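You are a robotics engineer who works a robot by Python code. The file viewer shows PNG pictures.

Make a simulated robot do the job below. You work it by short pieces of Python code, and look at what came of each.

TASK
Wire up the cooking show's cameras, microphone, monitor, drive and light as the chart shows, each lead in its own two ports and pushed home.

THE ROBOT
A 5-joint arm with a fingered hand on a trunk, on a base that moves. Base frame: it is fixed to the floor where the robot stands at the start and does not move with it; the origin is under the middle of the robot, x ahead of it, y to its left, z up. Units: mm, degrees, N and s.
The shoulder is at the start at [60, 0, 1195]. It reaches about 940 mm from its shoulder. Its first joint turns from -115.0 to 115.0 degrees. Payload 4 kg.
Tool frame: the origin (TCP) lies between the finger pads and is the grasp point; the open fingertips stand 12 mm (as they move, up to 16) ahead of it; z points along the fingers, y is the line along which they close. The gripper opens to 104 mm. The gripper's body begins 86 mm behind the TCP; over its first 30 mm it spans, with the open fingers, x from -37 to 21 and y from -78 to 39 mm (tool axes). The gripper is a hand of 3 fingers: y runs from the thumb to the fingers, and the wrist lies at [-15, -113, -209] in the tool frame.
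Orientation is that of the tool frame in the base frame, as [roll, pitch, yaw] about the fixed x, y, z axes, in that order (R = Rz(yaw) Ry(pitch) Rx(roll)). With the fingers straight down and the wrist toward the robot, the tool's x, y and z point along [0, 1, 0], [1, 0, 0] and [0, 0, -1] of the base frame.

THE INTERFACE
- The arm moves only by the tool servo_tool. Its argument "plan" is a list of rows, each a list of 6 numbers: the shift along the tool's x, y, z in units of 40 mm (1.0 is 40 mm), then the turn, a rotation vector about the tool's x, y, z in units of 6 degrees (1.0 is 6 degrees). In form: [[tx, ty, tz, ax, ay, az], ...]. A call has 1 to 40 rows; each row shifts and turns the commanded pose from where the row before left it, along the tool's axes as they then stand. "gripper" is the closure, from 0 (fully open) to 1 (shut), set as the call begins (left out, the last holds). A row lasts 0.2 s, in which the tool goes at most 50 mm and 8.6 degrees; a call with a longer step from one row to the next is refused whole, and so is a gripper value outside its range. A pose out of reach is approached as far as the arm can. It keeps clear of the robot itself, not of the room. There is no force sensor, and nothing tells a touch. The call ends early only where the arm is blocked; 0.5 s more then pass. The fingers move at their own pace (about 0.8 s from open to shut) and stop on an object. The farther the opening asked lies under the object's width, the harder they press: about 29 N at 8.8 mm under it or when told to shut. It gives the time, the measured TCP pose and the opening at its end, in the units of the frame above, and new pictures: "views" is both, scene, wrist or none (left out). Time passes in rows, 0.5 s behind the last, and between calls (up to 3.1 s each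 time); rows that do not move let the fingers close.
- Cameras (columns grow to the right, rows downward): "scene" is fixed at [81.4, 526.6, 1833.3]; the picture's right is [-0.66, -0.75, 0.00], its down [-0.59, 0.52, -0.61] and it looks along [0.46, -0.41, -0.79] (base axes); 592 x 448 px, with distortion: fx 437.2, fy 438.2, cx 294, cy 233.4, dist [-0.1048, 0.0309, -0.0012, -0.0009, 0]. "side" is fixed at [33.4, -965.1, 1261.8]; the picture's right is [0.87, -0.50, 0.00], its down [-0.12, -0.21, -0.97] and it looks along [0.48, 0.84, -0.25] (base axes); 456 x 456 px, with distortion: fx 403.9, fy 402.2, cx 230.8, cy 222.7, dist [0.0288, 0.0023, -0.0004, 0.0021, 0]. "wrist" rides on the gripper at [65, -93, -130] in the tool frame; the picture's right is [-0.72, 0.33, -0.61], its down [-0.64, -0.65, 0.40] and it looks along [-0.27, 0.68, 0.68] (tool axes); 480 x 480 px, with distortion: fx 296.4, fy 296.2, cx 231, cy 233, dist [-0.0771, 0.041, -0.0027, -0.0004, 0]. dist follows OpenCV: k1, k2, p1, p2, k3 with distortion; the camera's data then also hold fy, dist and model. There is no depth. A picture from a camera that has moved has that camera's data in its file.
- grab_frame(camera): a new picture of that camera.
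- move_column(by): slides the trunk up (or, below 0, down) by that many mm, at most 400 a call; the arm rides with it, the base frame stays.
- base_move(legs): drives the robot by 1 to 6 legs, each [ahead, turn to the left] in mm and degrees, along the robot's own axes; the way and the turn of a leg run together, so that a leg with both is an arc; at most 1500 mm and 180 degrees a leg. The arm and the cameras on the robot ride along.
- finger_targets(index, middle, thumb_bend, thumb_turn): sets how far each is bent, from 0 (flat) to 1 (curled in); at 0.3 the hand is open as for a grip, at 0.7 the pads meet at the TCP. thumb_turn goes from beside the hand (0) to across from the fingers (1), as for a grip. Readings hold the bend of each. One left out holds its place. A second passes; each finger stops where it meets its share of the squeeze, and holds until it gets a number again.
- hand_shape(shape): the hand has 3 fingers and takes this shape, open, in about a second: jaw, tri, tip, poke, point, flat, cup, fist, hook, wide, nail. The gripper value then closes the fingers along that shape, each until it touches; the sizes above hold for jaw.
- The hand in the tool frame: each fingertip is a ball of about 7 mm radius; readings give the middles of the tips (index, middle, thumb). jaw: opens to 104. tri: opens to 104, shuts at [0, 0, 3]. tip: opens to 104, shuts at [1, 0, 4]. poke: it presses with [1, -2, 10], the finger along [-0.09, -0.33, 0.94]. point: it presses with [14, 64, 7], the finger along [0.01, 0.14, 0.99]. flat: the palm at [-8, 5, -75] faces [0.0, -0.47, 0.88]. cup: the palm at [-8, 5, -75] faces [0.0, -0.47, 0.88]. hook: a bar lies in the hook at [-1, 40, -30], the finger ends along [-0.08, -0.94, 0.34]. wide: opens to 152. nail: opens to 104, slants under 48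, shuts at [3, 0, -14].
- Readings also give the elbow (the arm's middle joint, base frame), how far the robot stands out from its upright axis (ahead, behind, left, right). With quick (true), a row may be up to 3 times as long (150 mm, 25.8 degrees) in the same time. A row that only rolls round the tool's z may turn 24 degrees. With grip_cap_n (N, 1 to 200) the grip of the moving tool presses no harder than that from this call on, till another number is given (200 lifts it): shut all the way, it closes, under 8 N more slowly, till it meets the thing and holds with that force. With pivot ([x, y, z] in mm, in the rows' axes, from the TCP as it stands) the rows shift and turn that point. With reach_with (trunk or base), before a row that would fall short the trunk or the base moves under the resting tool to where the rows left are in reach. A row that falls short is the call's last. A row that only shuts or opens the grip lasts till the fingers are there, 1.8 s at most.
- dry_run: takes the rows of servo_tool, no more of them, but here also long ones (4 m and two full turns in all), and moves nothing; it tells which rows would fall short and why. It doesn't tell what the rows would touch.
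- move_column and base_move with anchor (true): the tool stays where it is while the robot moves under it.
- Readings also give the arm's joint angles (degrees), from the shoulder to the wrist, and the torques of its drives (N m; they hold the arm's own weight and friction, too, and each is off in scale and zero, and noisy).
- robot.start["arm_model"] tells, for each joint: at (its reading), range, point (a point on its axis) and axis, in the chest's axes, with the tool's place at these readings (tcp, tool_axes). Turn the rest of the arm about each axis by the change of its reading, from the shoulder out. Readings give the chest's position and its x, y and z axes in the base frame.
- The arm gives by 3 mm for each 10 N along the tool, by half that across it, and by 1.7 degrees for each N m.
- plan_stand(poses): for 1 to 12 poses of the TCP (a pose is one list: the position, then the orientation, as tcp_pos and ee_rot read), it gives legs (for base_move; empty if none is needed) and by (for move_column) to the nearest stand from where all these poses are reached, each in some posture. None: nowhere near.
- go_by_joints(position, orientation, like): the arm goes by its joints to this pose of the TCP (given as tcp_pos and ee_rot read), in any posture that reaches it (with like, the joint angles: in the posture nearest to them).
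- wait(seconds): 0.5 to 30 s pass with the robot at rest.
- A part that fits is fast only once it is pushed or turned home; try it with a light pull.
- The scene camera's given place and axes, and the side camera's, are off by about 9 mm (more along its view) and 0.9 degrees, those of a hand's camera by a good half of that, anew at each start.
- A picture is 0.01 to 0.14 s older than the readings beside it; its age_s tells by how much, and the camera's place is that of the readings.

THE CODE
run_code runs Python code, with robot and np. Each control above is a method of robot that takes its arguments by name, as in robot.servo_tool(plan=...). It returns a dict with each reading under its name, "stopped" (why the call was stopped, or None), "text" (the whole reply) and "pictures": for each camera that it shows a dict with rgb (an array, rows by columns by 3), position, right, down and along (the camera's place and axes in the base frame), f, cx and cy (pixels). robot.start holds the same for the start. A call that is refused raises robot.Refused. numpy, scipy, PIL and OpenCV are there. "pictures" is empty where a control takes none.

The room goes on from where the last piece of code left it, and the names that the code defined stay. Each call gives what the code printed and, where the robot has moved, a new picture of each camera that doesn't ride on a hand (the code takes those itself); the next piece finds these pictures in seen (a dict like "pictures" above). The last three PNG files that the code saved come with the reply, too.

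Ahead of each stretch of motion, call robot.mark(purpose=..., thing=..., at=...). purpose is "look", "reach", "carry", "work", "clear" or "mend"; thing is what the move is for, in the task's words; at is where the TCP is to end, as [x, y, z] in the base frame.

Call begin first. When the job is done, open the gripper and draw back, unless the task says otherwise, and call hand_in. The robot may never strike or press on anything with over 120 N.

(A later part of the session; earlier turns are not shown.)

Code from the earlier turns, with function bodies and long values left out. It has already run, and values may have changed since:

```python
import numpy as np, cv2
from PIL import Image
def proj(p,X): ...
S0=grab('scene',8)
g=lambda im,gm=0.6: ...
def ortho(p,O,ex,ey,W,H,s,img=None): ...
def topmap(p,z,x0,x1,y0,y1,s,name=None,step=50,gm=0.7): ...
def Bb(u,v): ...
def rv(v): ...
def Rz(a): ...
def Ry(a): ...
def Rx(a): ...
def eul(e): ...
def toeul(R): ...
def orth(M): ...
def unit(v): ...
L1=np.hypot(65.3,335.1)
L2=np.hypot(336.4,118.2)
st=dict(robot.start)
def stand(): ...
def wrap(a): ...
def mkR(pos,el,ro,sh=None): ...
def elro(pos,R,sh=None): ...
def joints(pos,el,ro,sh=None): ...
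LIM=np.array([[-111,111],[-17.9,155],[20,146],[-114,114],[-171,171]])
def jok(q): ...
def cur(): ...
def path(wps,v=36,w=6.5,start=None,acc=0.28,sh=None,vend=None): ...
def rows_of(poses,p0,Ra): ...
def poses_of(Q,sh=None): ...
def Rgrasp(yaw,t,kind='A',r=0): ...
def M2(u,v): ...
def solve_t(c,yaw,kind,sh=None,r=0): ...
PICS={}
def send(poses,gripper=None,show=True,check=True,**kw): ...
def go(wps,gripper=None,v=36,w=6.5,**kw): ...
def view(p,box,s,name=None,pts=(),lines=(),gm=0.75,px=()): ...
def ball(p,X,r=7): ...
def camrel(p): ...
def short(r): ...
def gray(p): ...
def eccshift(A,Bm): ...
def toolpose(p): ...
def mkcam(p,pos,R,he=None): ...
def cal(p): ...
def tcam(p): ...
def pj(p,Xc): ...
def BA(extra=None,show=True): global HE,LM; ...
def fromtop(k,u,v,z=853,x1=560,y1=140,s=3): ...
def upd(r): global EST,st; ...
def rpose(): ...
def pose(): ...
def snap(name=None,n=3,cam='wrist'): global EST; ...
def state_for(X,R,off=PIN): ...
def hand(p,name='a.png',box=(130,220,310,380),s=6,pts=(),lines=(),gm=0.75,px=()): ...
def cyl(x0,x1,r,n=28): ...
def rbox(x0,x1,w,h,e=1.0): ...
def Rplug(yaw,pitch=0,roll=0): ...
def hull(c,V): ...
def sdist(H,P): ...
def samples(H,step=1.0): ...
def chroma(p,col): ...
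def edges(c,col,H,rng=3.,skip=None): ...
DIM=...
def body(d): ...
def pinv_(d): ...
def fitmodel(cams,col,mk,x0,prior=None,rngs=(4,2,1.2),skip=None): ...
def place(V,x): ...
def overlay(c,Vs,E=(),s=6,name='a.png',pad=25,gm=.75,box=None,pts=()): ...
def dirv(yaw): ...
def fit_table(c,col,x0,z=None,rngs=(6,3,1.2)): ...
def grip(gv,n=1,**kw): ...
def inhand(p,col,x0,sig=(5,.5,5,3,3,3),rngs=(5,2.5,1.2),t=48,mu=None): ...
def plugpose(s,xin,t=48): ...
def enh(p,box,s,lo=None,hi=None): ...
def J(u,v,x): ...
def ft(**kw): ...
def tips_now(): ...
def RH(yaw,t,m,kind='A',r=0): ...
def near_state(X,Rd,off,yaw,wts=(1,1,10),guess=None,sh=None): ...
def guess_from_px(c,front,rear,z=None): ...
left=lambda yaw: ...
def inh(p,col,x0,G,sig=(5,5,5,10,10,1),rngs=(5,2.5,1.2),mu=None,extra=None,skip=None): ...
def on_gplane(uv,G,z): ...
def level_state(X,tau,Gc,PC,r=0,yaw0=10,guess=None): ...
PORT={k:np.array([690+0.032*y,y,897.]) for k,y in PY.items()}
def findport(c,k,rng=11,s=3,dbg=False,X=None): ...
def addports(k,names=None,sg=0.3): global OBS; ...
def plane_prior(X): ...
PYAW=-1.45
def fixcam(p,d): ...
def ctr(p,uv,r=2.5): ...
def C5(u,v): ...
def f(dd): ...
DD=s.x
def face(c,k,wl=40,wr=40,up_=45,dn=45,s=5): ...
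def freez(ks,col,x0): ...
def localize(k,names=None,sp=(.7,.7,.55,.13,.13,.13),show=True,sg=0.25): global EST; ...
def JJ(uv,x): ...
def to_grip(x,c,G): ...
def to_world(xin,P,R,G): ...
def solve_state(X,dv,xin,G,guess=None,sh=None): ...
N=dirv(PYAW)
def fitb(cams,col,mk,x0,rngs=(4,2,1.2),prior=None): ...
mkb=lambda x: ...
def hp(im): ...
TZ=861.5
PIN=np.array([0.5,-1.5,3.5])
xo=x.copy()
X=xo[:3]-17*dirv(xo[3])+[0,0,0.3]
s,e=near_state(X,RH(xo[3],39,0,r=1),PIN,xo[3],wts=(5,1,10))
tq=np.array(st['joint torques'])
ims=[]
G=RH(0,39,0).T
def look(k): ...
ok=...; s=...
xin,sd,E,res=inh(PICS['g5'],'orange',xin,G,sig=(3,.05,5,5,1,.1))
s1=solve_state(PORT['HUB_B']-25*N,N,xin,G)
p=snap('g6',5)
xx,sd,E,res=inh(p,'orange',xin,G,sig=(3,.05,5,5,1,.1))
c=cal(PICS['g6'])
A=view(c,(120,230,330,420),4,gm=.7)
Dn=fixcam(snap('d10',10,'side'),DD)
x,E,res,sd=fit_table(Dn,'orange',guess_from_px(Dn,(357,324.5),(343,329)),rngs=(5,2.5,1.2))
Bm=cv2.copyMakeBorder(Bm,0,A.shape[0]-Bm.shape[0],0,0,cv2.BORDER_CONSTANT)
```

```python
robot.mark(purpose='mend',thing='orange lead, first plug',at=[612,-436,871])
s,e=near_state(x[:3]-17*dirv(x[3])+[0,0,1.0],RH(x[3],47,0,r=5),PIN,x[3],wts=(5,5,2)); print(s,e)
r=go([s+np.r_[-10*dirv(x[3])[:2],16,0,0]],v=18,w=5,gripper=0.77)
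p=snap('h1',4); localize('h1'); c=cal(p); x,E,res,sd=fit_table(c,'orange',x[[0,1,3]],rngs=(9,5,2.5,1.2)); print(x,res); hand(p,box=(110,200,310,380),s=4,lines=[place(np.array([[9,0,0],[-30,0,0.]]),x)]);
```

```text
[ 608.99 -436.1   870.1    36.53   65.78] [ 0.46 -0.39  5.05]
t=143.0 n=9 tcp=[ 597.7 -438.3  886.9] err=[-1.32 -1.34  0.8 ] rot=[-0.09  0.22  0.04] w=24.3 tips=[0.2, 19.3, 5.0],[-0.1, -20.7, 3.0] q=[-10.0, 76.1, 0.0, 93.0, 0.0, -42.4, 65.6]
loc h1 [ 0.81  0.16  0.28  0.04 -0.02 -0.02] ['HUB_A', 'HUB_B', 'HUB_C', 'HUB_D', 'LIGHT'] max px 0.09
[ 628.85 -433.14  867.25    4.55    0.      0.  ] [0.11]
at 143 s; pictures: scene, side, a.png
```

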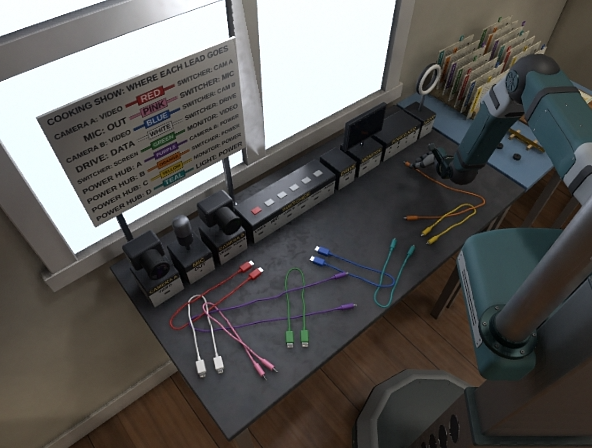

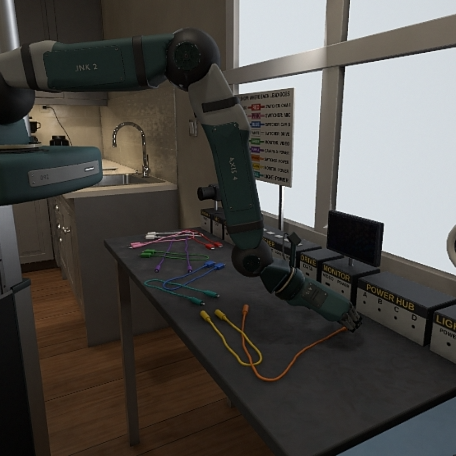

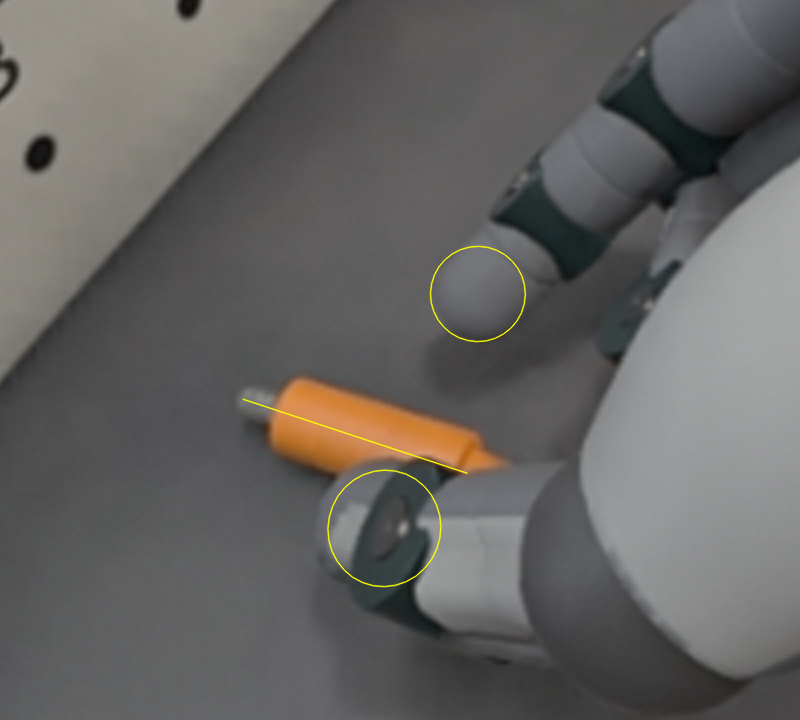

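```python
xo=x.copy()
X=xo[:3]-17*dirv(xo[3])+[0,0,0.3]; s,e=near_state(X,RH(xo[3],48,0,r=5),PIN,xo[3],wts=(5,5,2)); print(s,e)
tq=np.array(st['joint torques'])
r=go([s+[-3,-1,7,0,0],s],v=9); print(np.array(st['joint torques'])-tq)
grip(0.95,n=2)
ims=[]; ims2=[]; G=RH(0,48,0).T
def look(k,col='orange'):
    p=snap(k,4); localize(k,show=False); c=cal(p); ims.append(hand(p,None,box=(160,245,270,345),s=3.6))
    Dn=fixcam(snap(None,6,'side'),DD); u=proj(Dn,c['P']); ims2.append(view(Dn,(u[0]-36,u[1]-20,u[0]+8,u[1]+20),9,gm=.55)[:350,:390])
    try: xx,sd,E,res=inh(p,col,[20,0.5,-5.5,-3,0,0],G,sig=(3,.05,5,5,5,.1)); print(k,'tcp',c['P'],xx,res); return True
    except Exception as ex: print(k,'no plug'); return False
look('h2'); ok=True
robot.mark(purpose='carry',thing='orange lead to POWER HUB B',at=[640,-448,898])
for k in ('h3','h4','h5'):
    if ok:
        s=cur(); r=go([s+[0,0,9.5,0,0]],v=5); ok=look(k)
Image.fromarray(np.vstack([np.hstack([i[:,:390] for i in ims]),np.hstack(ims2)])).save('a.png')
```

```text
[ 609.27 -436.65  869.35   35.8    66.59] [ 0.45 -0.37  5.02]
t=144.5 n=6 tcp=[ 608.8 -437.5  872.5] err=[-0.47 -0.85  3.15] rot=[-0.48 -0.33  0.02] w=24.8 tips=[1.1, 17.1, 2.6],[-0.1, -20.7, 3.0] q=[-10.5, 79.8, 0.0, 88.5, 0.0, -43.0, 66.4]
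[-0.86  3.49  0.16  1.53  0.    1.34 -0.22]
t=146.0 tcp=[609.4, -436.4, 870.0] w=7.0 tips=[[2.2, 8.4, 3.9], [-8.2, -3.2, -54.1], [1.2, -10.5, 3.4]] bend=[0.68, 0.98, 0.67, 1.0] tq=[-1.04, -17.98, 0.02, -1.89, 0.0, 0.28, -0.12]
h2 tcp [ 610.87 -437.66  870.9 ] [18.03  0.49 -3.69 -5.87 -4.71  0.  ] [0.14]
t=147.7 n=6 tcp=[ 609.2 -436.2  880.3] err=[-1.67  1.46 -0.1 ] rot=[0.1  0.15 0.03] w=6.5 tips=[1.6, 8.8, 3.9],[-0.3, -9.9, 3.2] q=[-10.6, 78.3, 0.0, 90.0, 0.0, -42.7, 66.5]
h3 tcp [ 609.72 -436.76  879.24] [ 18.49   0.5  -13.81   1.01  -1.73   0.  ] [0.16]
t=149.1 n=6 tcp=[ 609.1 -436.6  887.2] err=[-0.62  0.16 -1.54] rot=[ 0.   -0.11 -0.  ] w=5.9 tips=[1.6, 8.8, 3.9],[0.4, -10.9, 2.8] q=[-10.6, 76.9, 0.0, 91.2, 0.0, -42.5, 66.5]
h4 no plug
at 149 s; pictures: scene, side, a.png
```

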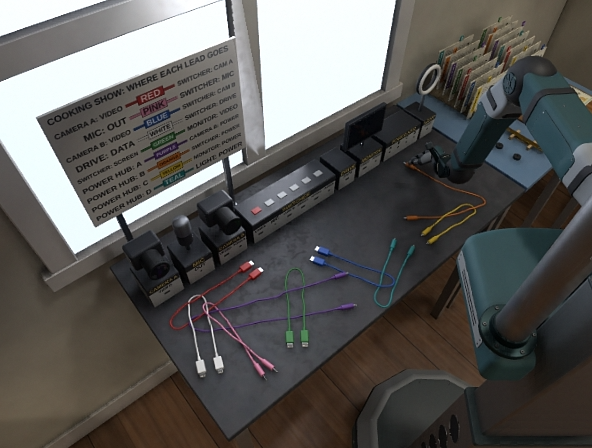

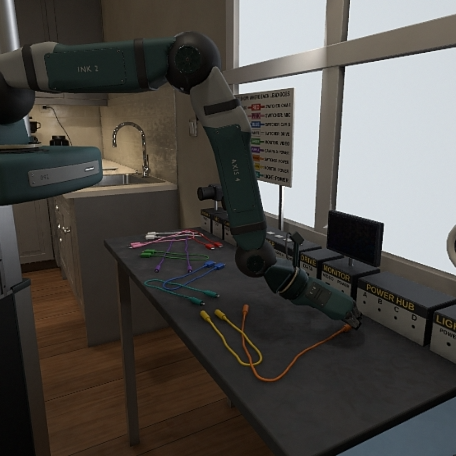

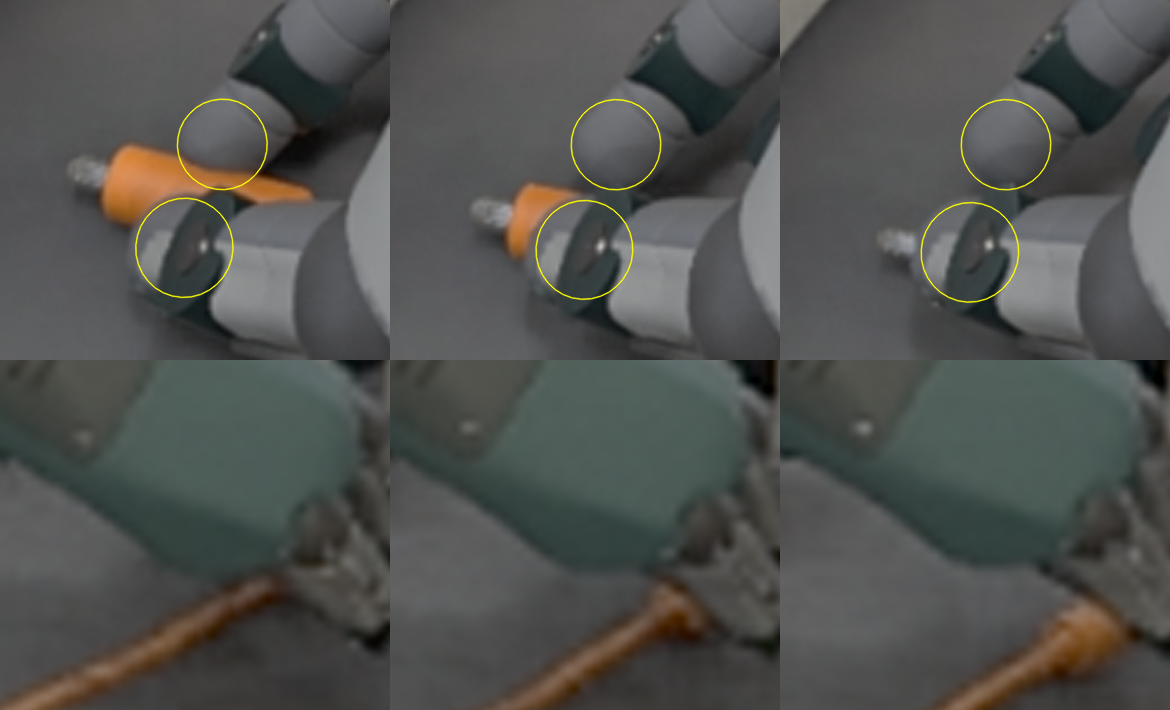

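```python
ks=('h2','g3','e9','e4','a11','c8')
ims=[]
for k in ks:
    im=view(PICS[k],(175,260,255,330),6.6,gm=.65).copy(); cv2.putText(im,k+' w=%.1f'%PICS[k]['st']['gripper_width'],(5,20),0,.6,(255,255,0),1); ims.append(im)
Image.fromarray(np.vstack([np.hstack(ims[:3]),np.hstack(ims[3:])])).save('a.png')
for k in ('h1','h3','h4'):
    c=cal(PICS[k]); print(k,fit_table(c,'orange',xo[[0,1,3]])[::2] if k!='h4' else '',c['P'])
```

```text
h1 (array([ 628.87, -433.13,  867.25,    4.55,    0.  ,    0.  ]), [0.11]) [ 598.75 -438.04  886.81]
h3 (array([ 626.96, -431.27,  867.25,   11.44,    0.  ,    0.  ]), [0.15]) [ 609.72 -436.76  879.24]
h4  [ 610.22 -437.09  888.05]
at 149 s; pictures: a.png
```

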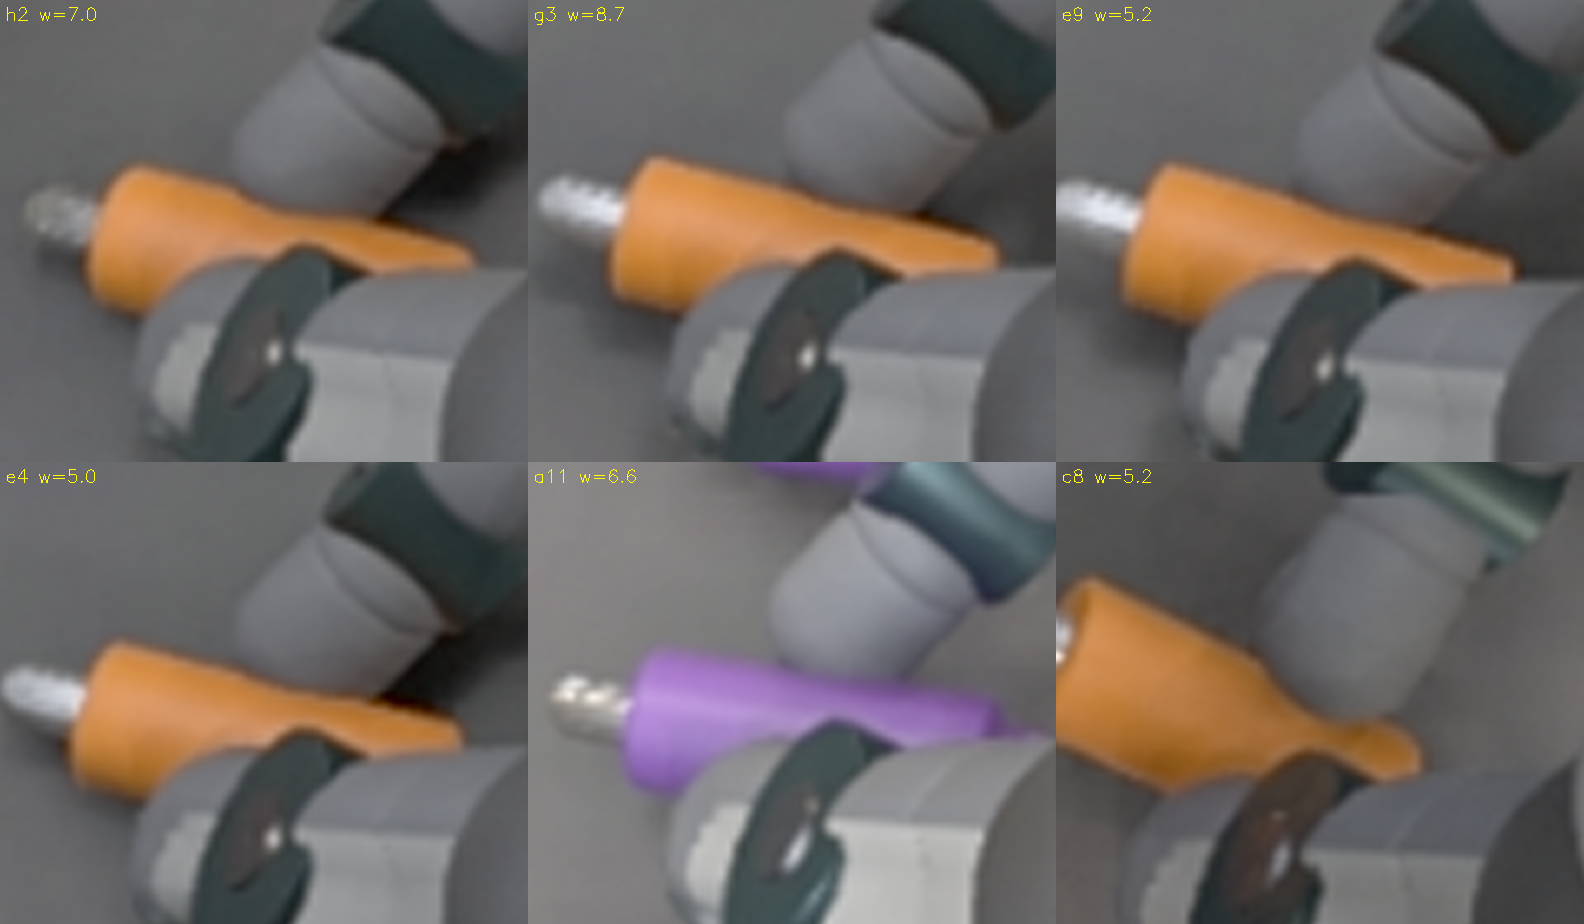

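```python
robot.mark(purpose='mend',thing='orange lead, first plug',at=[607,-440,860])
xo=np.array([626.96,-431.27,867.25,11.44,0,0]); M=28; IDX=np.array([5,-6.8,-7.])
def mixed_state(xo,back=20,dz=0,gap=13.2,M=28,t=12,IDX=IDX,wts=(5,1,10),guess=None,kind='A'):
    sg=1 if kind=='A' else -1
    X=np.r_[xo[:2],TZ+6.8+dz]-back*dirv(xo[3])-sg*gap*left(xo[3])
    return near_state(X,RH(xo[3],t,M,kind),IDX,xo[3],wts=wts,guess=guess)
s,e=mixed_state(xo,dz=22); print(s,e)
s[:2]-=8*dirv(xo[3])[:2]
r=go([s],v=18,w=7,gripper=0.72)
r=ft(index=0.765,middle=1.0,thumb_bend=0.50,thumb_turn=0.958)
p=snap('i1',4); localize('i1'); c=cal(p); x,E,res,sd=fit_table(c,'orange',xo[[0,1,3]],rngs=(9,5,2.5,1.2)); print(x,res); hand(p,box=(60,150,310,400),s=4,lines=[place(np.array([[9,0,0],[-30,0,0.]]),x)]);
```

```text
[ 607.13 -451.54  880.26   77.17   45.25] [-0.11  2.92 -0.01]
t=151.6 n=10 tcp=[ 598.6 -450.8  879.7] err=[-0.69  2.33 -0.56] rot=[ 0.18  0.21 -0.11] w=28.9 tips=[0.1, 21.8, 4.4],[0.3, -21.2, 2.7] q=[-9.2, 78.2, 0.0, 60.7, 0.0, 28.5, 45.4]
t=152.4 w=15.0 tips=[[4.7, -6.6, -5.8], [-10.2, -7.2, -57.6], [5.6, -34.1, 3.3]] bend=[0.76, 1.0, 0.55, 0.97] shape=fingers
loc i1 [-0.69 -0.41  0.14  0.03 -0.02 -0.01] ['HUB_A', 'HUB_B', 'HUB_C', 'HUB_D', 'LIGHT'] max px 0.12
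[ 626.9  -431.12  867.25   10.14    0.      0.  ] [0.09]
at 152 s; pictures: scene, side, a.png
```

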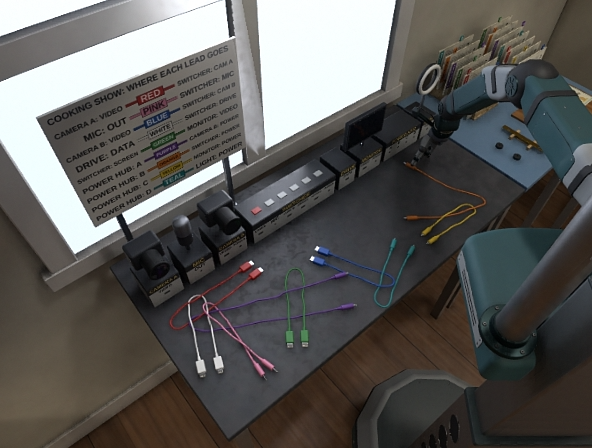

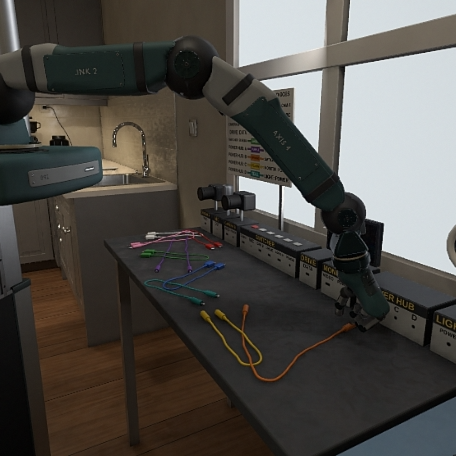

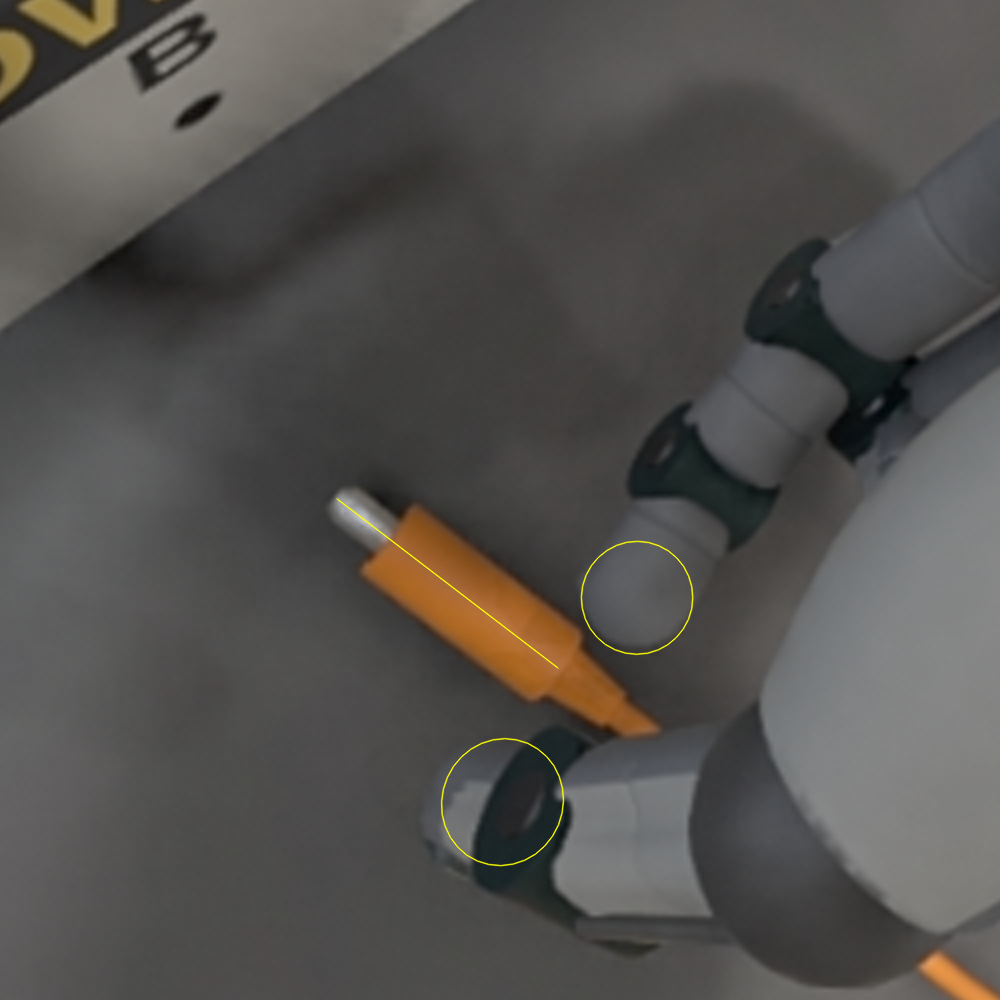

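```python
import inspect
sc=snap(None,4,'scene'); view(sc,(0,0,592,448),2.2,'a.png')
p=PICS['i1']; c=cal(p); hand(p,'b.png',box=(0,0,480,480),s=2.2)
topmap(S0,TZ+3,300,760,-660,500,1.3,'c.png')
print(x, cur(), stand(), st['fingertips'], st['bend'])
```

```text
[ 626.9  -431.12  867.25   10.14    0.      0.  ] [ 598.72 -452.02  881.08   77.46   45.42] [  51.5  -119.53 1322.79  -43.67] [[4.7, -6.6, -5.8], [-10.2, -7.2, -57.6], [5.6, -34.1, 3.3]] [0.76, 1.0, 0.55, 0.97]
at 152 s; pictures: a.png, b.png, c.png
```

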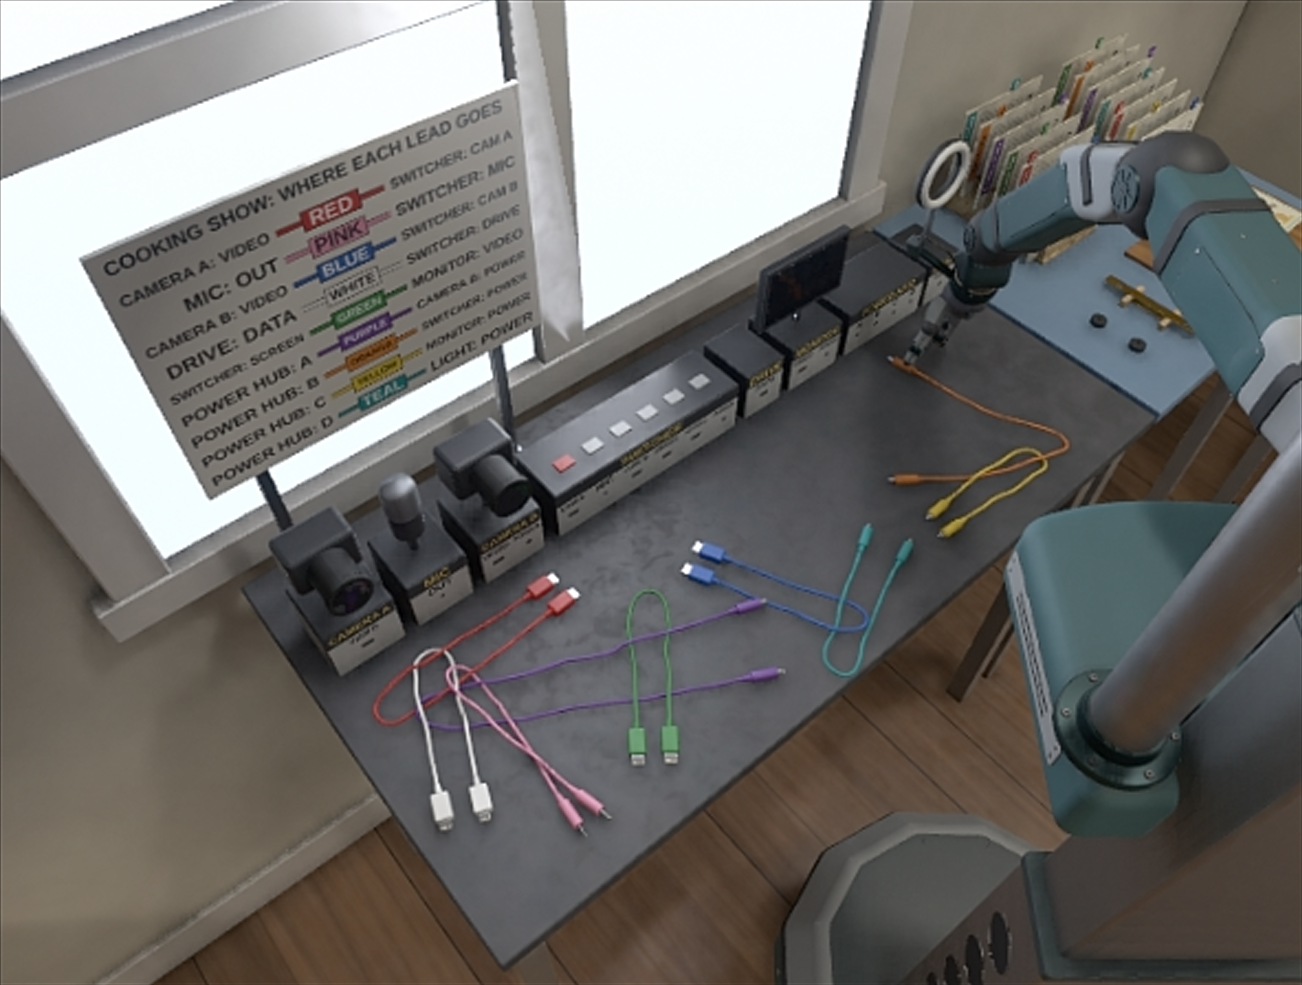

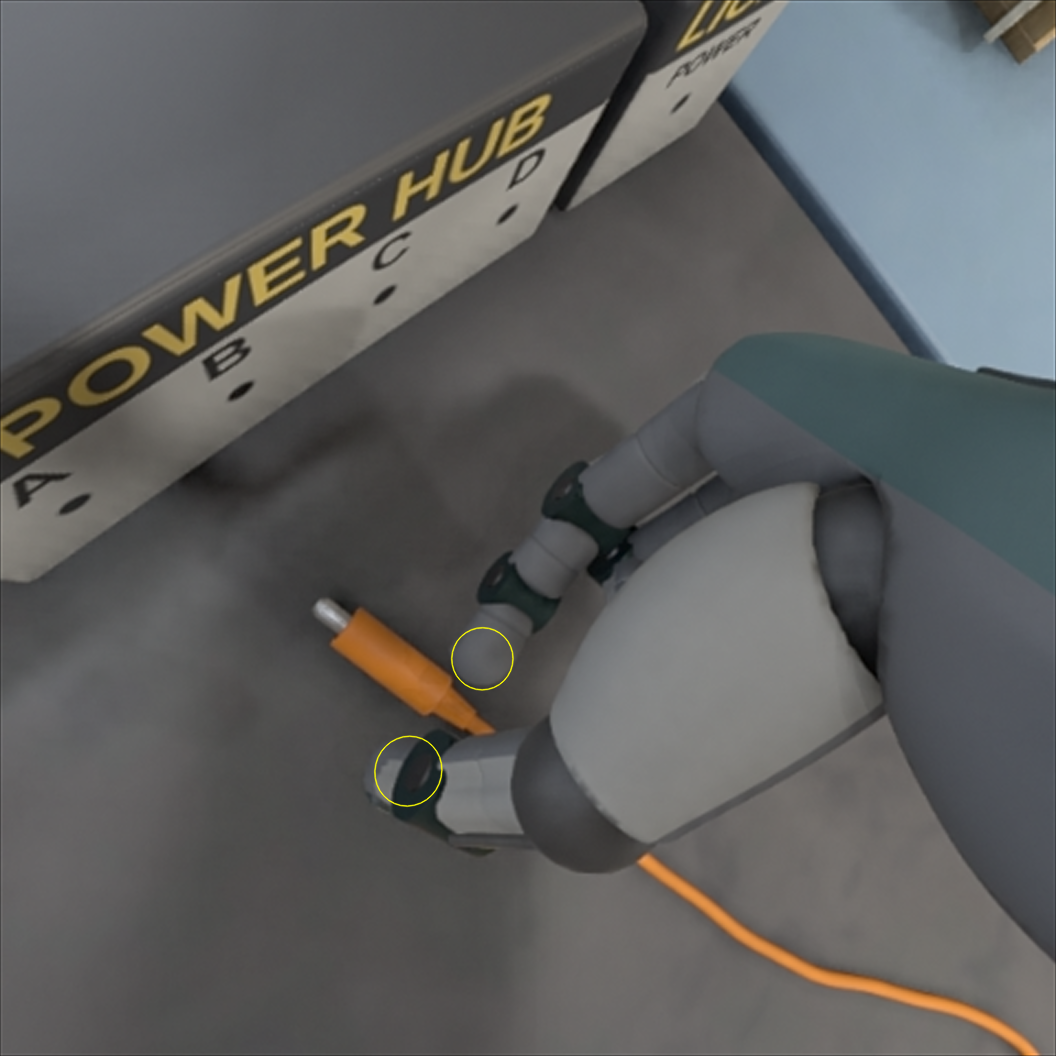

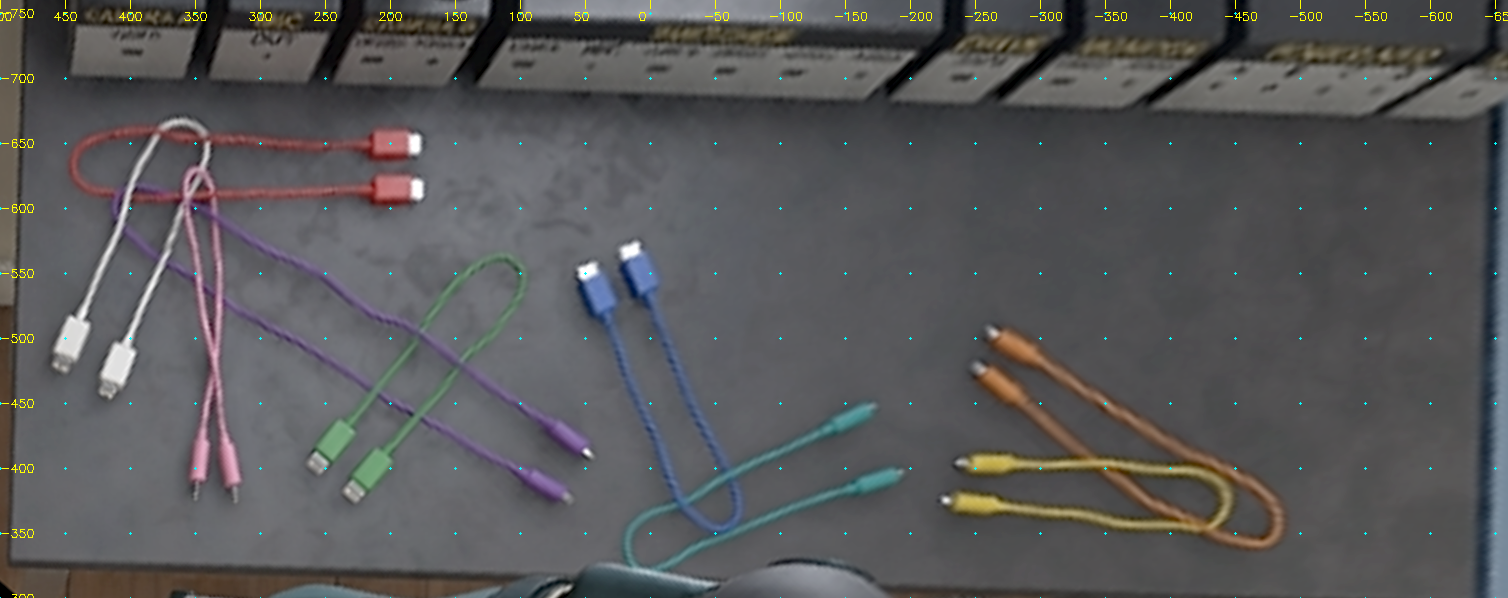

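```python
s,e=mixed_state(x); print(s,e,joints(s[:3],s[3],s[4]), cur())
R=mkR(s[:3],s[3],s[4]); 
for nm,t_ in (('idx',[4.7,-6.6,-5.8]),('thumb open',[5.6,-34.1,3.3]),('thumb 0.57',[5.6,-25.8,3.3]),('thumb .6',[5.6,-22,3.3])):
    W=s[:3]+R@np.array(t_); print(nm,W, Rz(-x[3])@(W-x[:3]))
print(st['joint torques'])
print(R)
```

```text
[ 606.68 -450.92  858.24   76.89   46.57] [-0.1   2.51 -0.01] [ -9.64  82.44  55.87  28.58  46.57 648.1 ] [ 598.72 -452.02  881.08   77.46   45.42]
idx [ 609.36 -447.27  867.11] [-20.11 -12.81  -0.14]
thumb open [ 604.42 -419.14  872.02] [-20.02  15.75   4.77]
thumb 0.57 [ 606.34 -426.25  868.19] [-19.38   8.41   0.94]
thumb .6 [ 607.22 -429.5   866.43] [-19.08   5.05  -0.82]
[-0.25, -23.94, 0.08, -6.05, -0.02, -0.28, 0.03]
[[ 0.97  0.23  0.06]
 [ 0.17 -0.86  0.49]
 [ 0.16 -0.46 -0.87]]
at 152 s; pictures: none, as the robot has not moved
```

```python
robot.mark(purpose='reach',thing='orange lead, first plug',at=[float(v) for v in s[:3]])
go([s+[-1,-0.7,9,0,0],s],v=14)
print(st['joint torques'],st['fingertips'])
p=snap('i2',4); localize('i2'); hand(p,'a.png',box=(130,230,300,390),s=6)
c=cal(p); xx,E,res,sd=fit_table(c,'orange',x[[0,1,3]]); print(xx,res,sd)
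for t_ in st['fingertips']:
    W=c['P']+c['R']@np.array(t_); print(W, Rz(-xx[3])@(W-xx[:3]))
```

```text
t=153.9 n=5 tcp=[ 606.5 -451.5  858.1] err=[-0.18 -0.58 -0.14] rot=[-0.11  0.07  0.13] w=14.4 tips=[5.2, -7.3, -6.0],[5.6, -34.1, 3.3] q=[-9.6, 82.6, 0.0, 55.8, 0.0, 28.5, 46.3]
[0.03, -22.7, 0.06, -4.9, 0.01, -0.05, 0.06] [[5.2, -7.3, -6.0], [-10.2, -7.2, -57.6], [5.6, -34.1, 3.3]]
loc i2 [ 0.4   0.65 -0.41  0.06  0.04  0.04] ['HUB_A', 'HUB_B', 'HUB_C', 'HUB_D', 'LIGHT'] max px 0.14
[ 626.42 -431.19  867.25   10.23    0.      0.  ] [0.25] [0.07 0.05 0.19]
[ 609.6  -447.27  867.59] [-19.41 -12.84   0.34]
[ 591.7  -475.16  910.03] [-41.98 -37.11  42.78]
[ 604.23 -419.75  871.9 ] [-19.8   15.2    4.65]
at 154 s; pictures: scene, side, a.png
```

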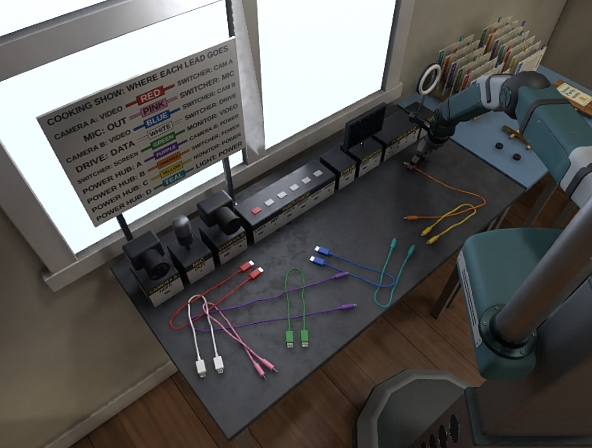

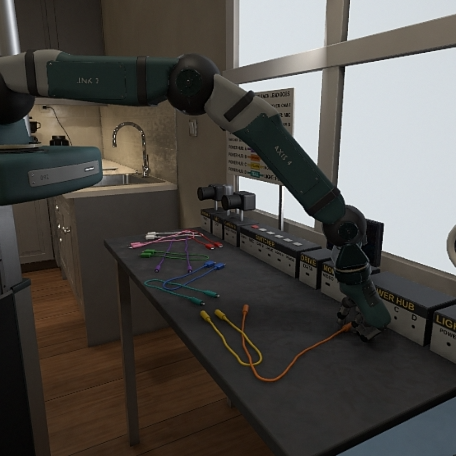

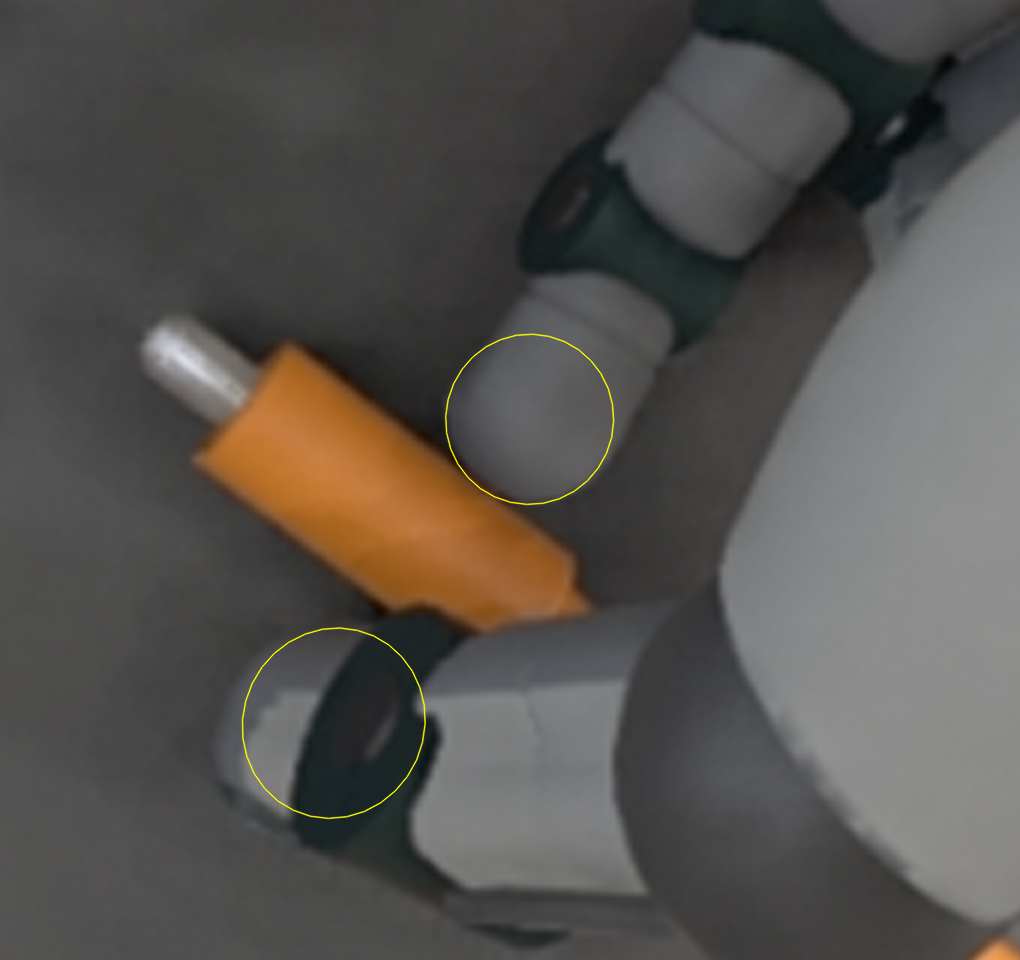

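```python
ft(thumb_bend=0.59)
print(st['joint torques'])
p=snap('i3',4); localize('i3'); hand(p,'a.png',box=(130,230,300,390),s=6)
c=cal(p); xx,E,res,sd=fit_table(c,'orange',xx[[0,1,3]]); print(xx,res,sd)
for t_ in st['fingertips']:
    W=c['P']+c['R']@np.array(t_); print(W, Rz(-xx[3])@(W-xx[:3]))
```

```text
t=155.2 w=6.8 tips=[[5.0, -6.2, -4.5], [-10.2, -7.2, -57.6], [5.2, -25.7, 5.1]] bend=[0.76, 1.0, 0.6, 0.99] shape=fingers
[-0.65, -19.89, 0.08, -4.3, -0.04, 0.35, -0.02]
loc i3 [-0.55  1.14 -0.3   0.04  0.01  0.01] ['HUB_A', 'HUB_B', 'HUB_C', 'HUB_D', 'LIGHT'] max px 0.12
[ 626.22 -432.4   867.25    7.15    0.      0.  ] [0.34] [0.07 0.07 0.42]
[ 609.47 -448.12  865.87] [-18.57 -13.52  -1.38]
[ 591.34 -475.74  910.14] [-40.   -38.67  42.89]
[ 605.65 -426.73  866.51] [-19.7    8.18  -0.74]
at 155 s; pictures: scene, side, a.png
```

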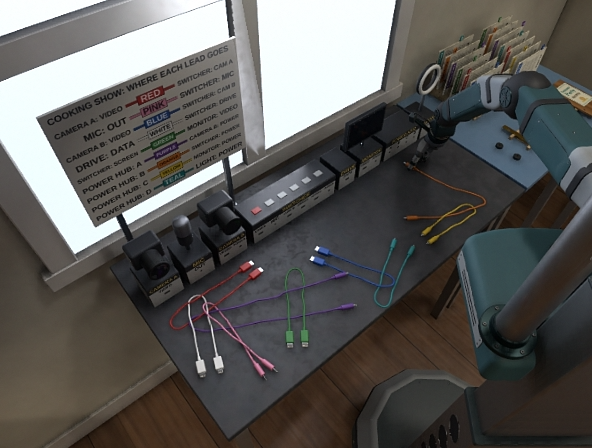

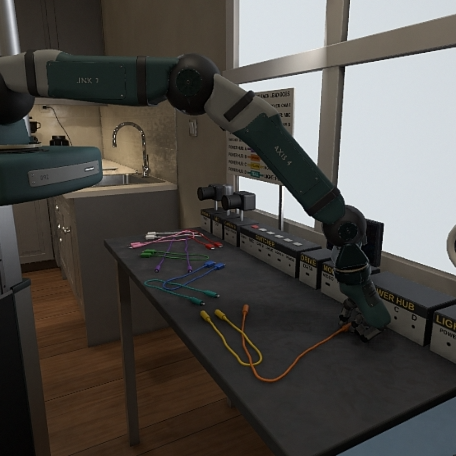

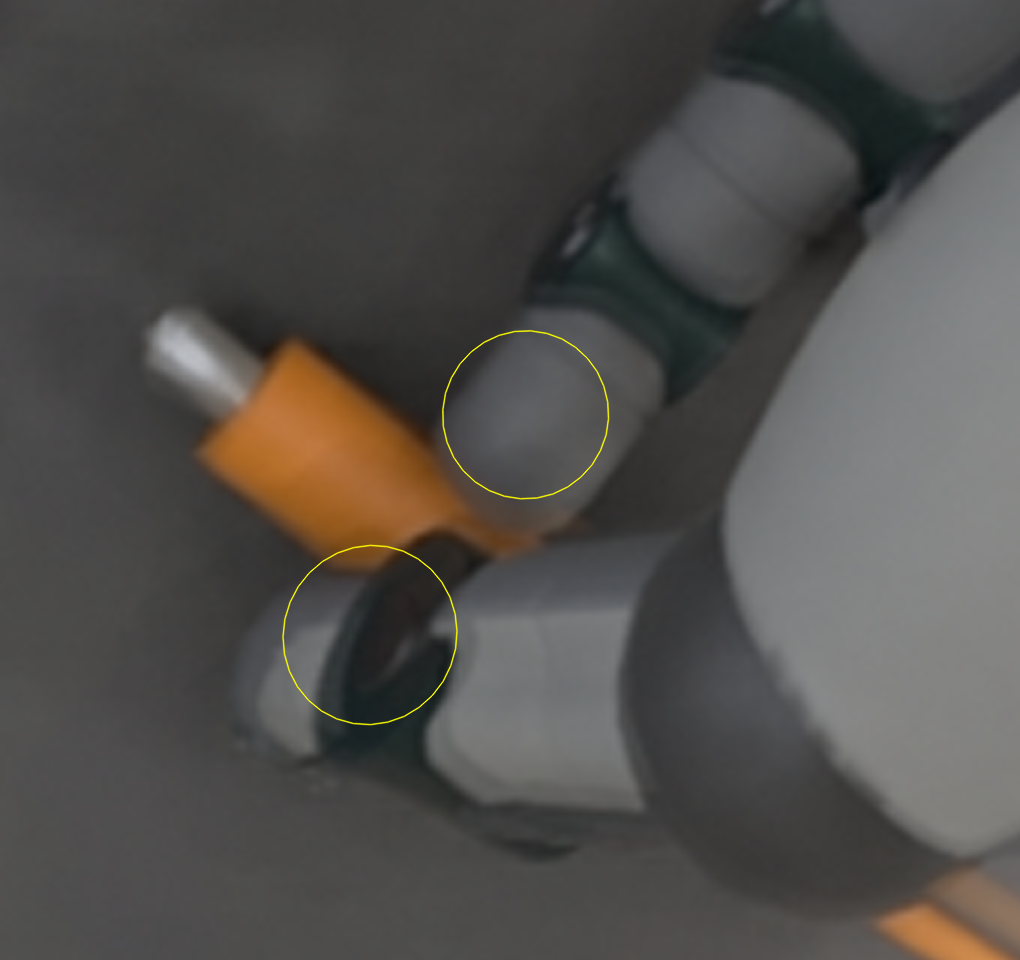

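```python
s0=cur(); s1=s0+[0,0,30,0,0]
robot.mark(purpose='carry',thing='orange lead, first plug to POWER HUB B',at=[660,-455,885])
go([s1],v=8)
print(st['joint torques'],st['fingertips'])
p=snap('i4',4); localize('i4'); hand(p,'a.png',box=(130,230,300,390),s=6)
G=RH(0,12,28).T
c=cal(p); xi0=to_grip(xx,cal(PICS['i3']),G); print(xi0)
xi,sd,E,res=inh(p,'orange',xi0,G,sig=(3,3,3,10,10,.1)); print(xi,sd,res)
Dn=fixcam(snap(None,6,'side'),DD); u=proj(Dn,c['P']); view(Dn,(u[0]-46,u[1]-30,u[0]+24,u[1]+30),12,'b.png',gm=.55)
```

```text
t=157.3 n=8 tcp=[ 606.4 -451.6  886.2] err=[ 0.06  0.53 -2.07] rot=[-0.11 -0.05  0.  ] w=3.9 tips=[4.9, -6.5, -5.9],[6.2, -23.0, 3.1] q=[-9.6, 78.0, 0.0, 60.1, 0.0, 28.8, 46.3]
[-0.3, -23.64, 0.16, -6.4, -0.01, -0.17, 0.05] [[4.9, -6.5, -5.9], [-10.2, -7.2, -57.6], [6.2, -23.0, 3.1]]
loc i4 [-0.22 -0.26 -0.04  0.04  0.    0.04] ['HUB_A', 'HUB_B', 'HUB_C', 'HUB_D', 'LIGHT'] max px 0.41
[22.67 15.82 10.04 -3.2   2.5   0.31]
[ 21.69  17.3  -11.29   7.49  -2.37   0.31] [0.09 0.07 1.34 0.34 1.26 0.1 ] [0.28]
at 157 s; pictures: scene, side, a.png, b.png
```

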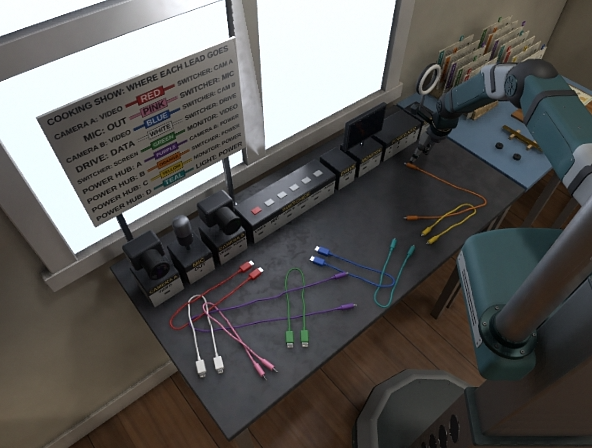

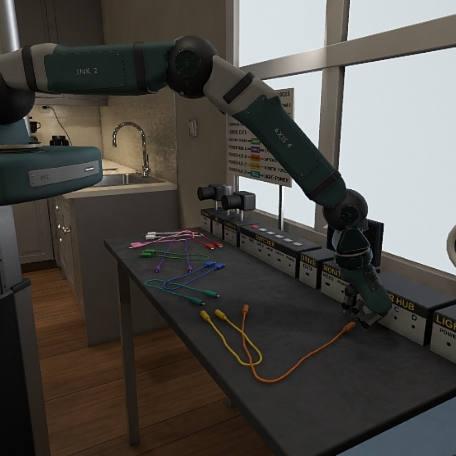

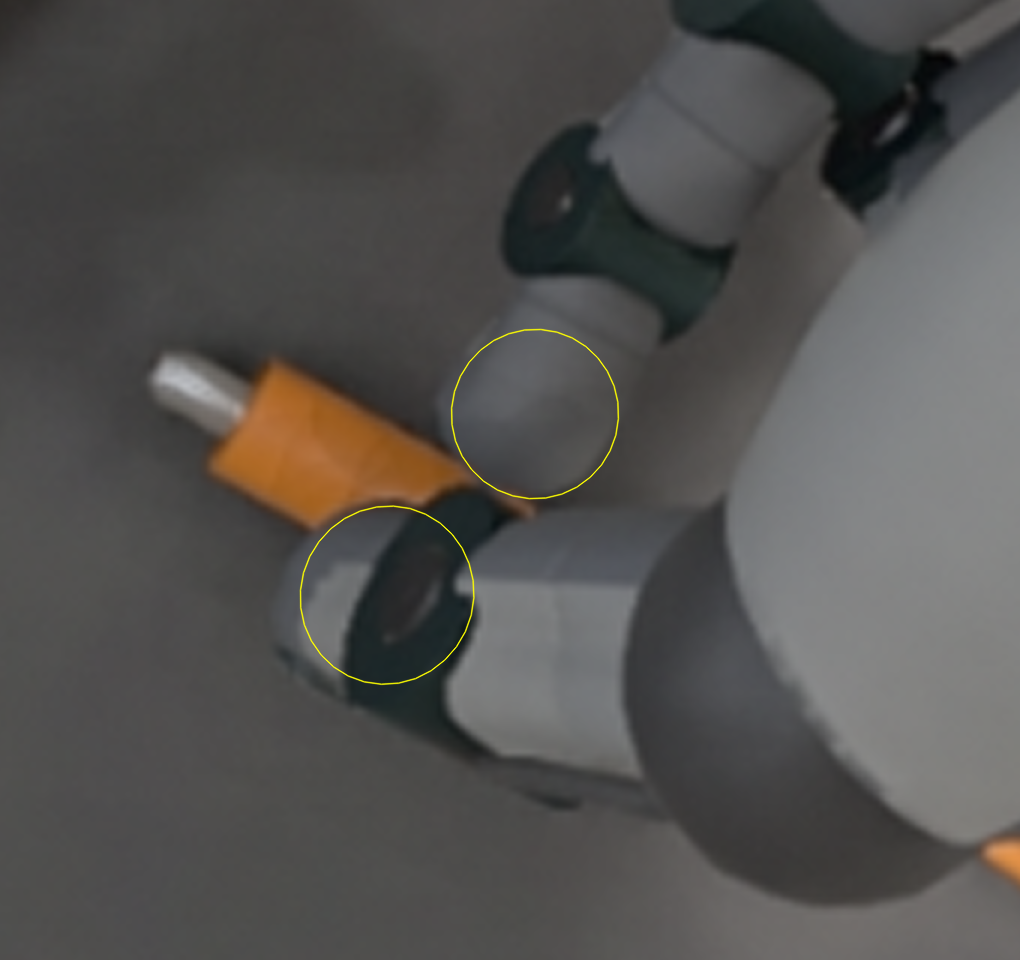

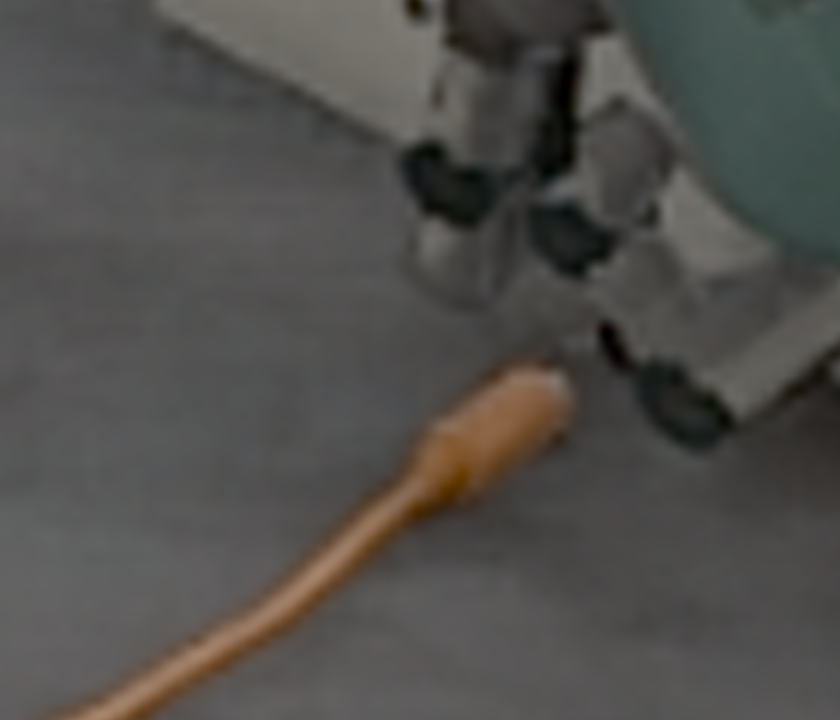

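```python
c=cal(PICS['i4']); xo1,E,res,sd=fit_table(c,'orange',[627,-429,17]); print('orange1',xo1,res)
print(LIM, L1,L2)
sc=snap(None,6,'scene'); 
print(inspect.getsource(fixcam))
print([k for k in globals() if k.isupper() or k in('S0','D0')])
```

```text
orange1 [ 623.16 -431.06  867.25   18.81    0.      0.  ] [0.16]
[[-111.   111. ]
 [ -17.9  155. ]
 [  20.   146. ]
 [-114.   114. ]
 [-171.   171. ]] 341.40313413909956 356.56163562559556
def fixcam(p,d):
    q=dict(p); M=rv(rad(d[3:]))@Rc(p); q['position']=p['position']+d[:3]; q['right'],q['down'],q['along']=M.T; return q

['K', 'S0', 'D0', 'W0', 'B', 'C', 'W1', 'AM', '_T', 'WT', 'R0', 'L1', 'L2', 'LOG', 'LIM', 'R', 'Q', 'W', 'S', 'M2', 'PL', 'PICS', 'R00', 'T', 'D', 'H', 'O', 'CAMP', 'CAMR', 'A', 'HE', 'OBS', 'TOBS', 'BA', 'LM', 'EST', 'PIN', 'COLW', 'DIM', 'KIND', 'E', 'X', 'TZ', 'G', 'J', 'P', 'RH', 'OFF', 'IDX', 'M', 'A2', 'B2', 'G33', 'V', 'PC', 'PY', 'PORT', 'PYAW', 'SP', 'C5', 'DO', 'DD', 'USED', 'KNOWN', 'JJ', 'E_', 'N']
at 157 s; pictures: none, as the robot has not moved
```

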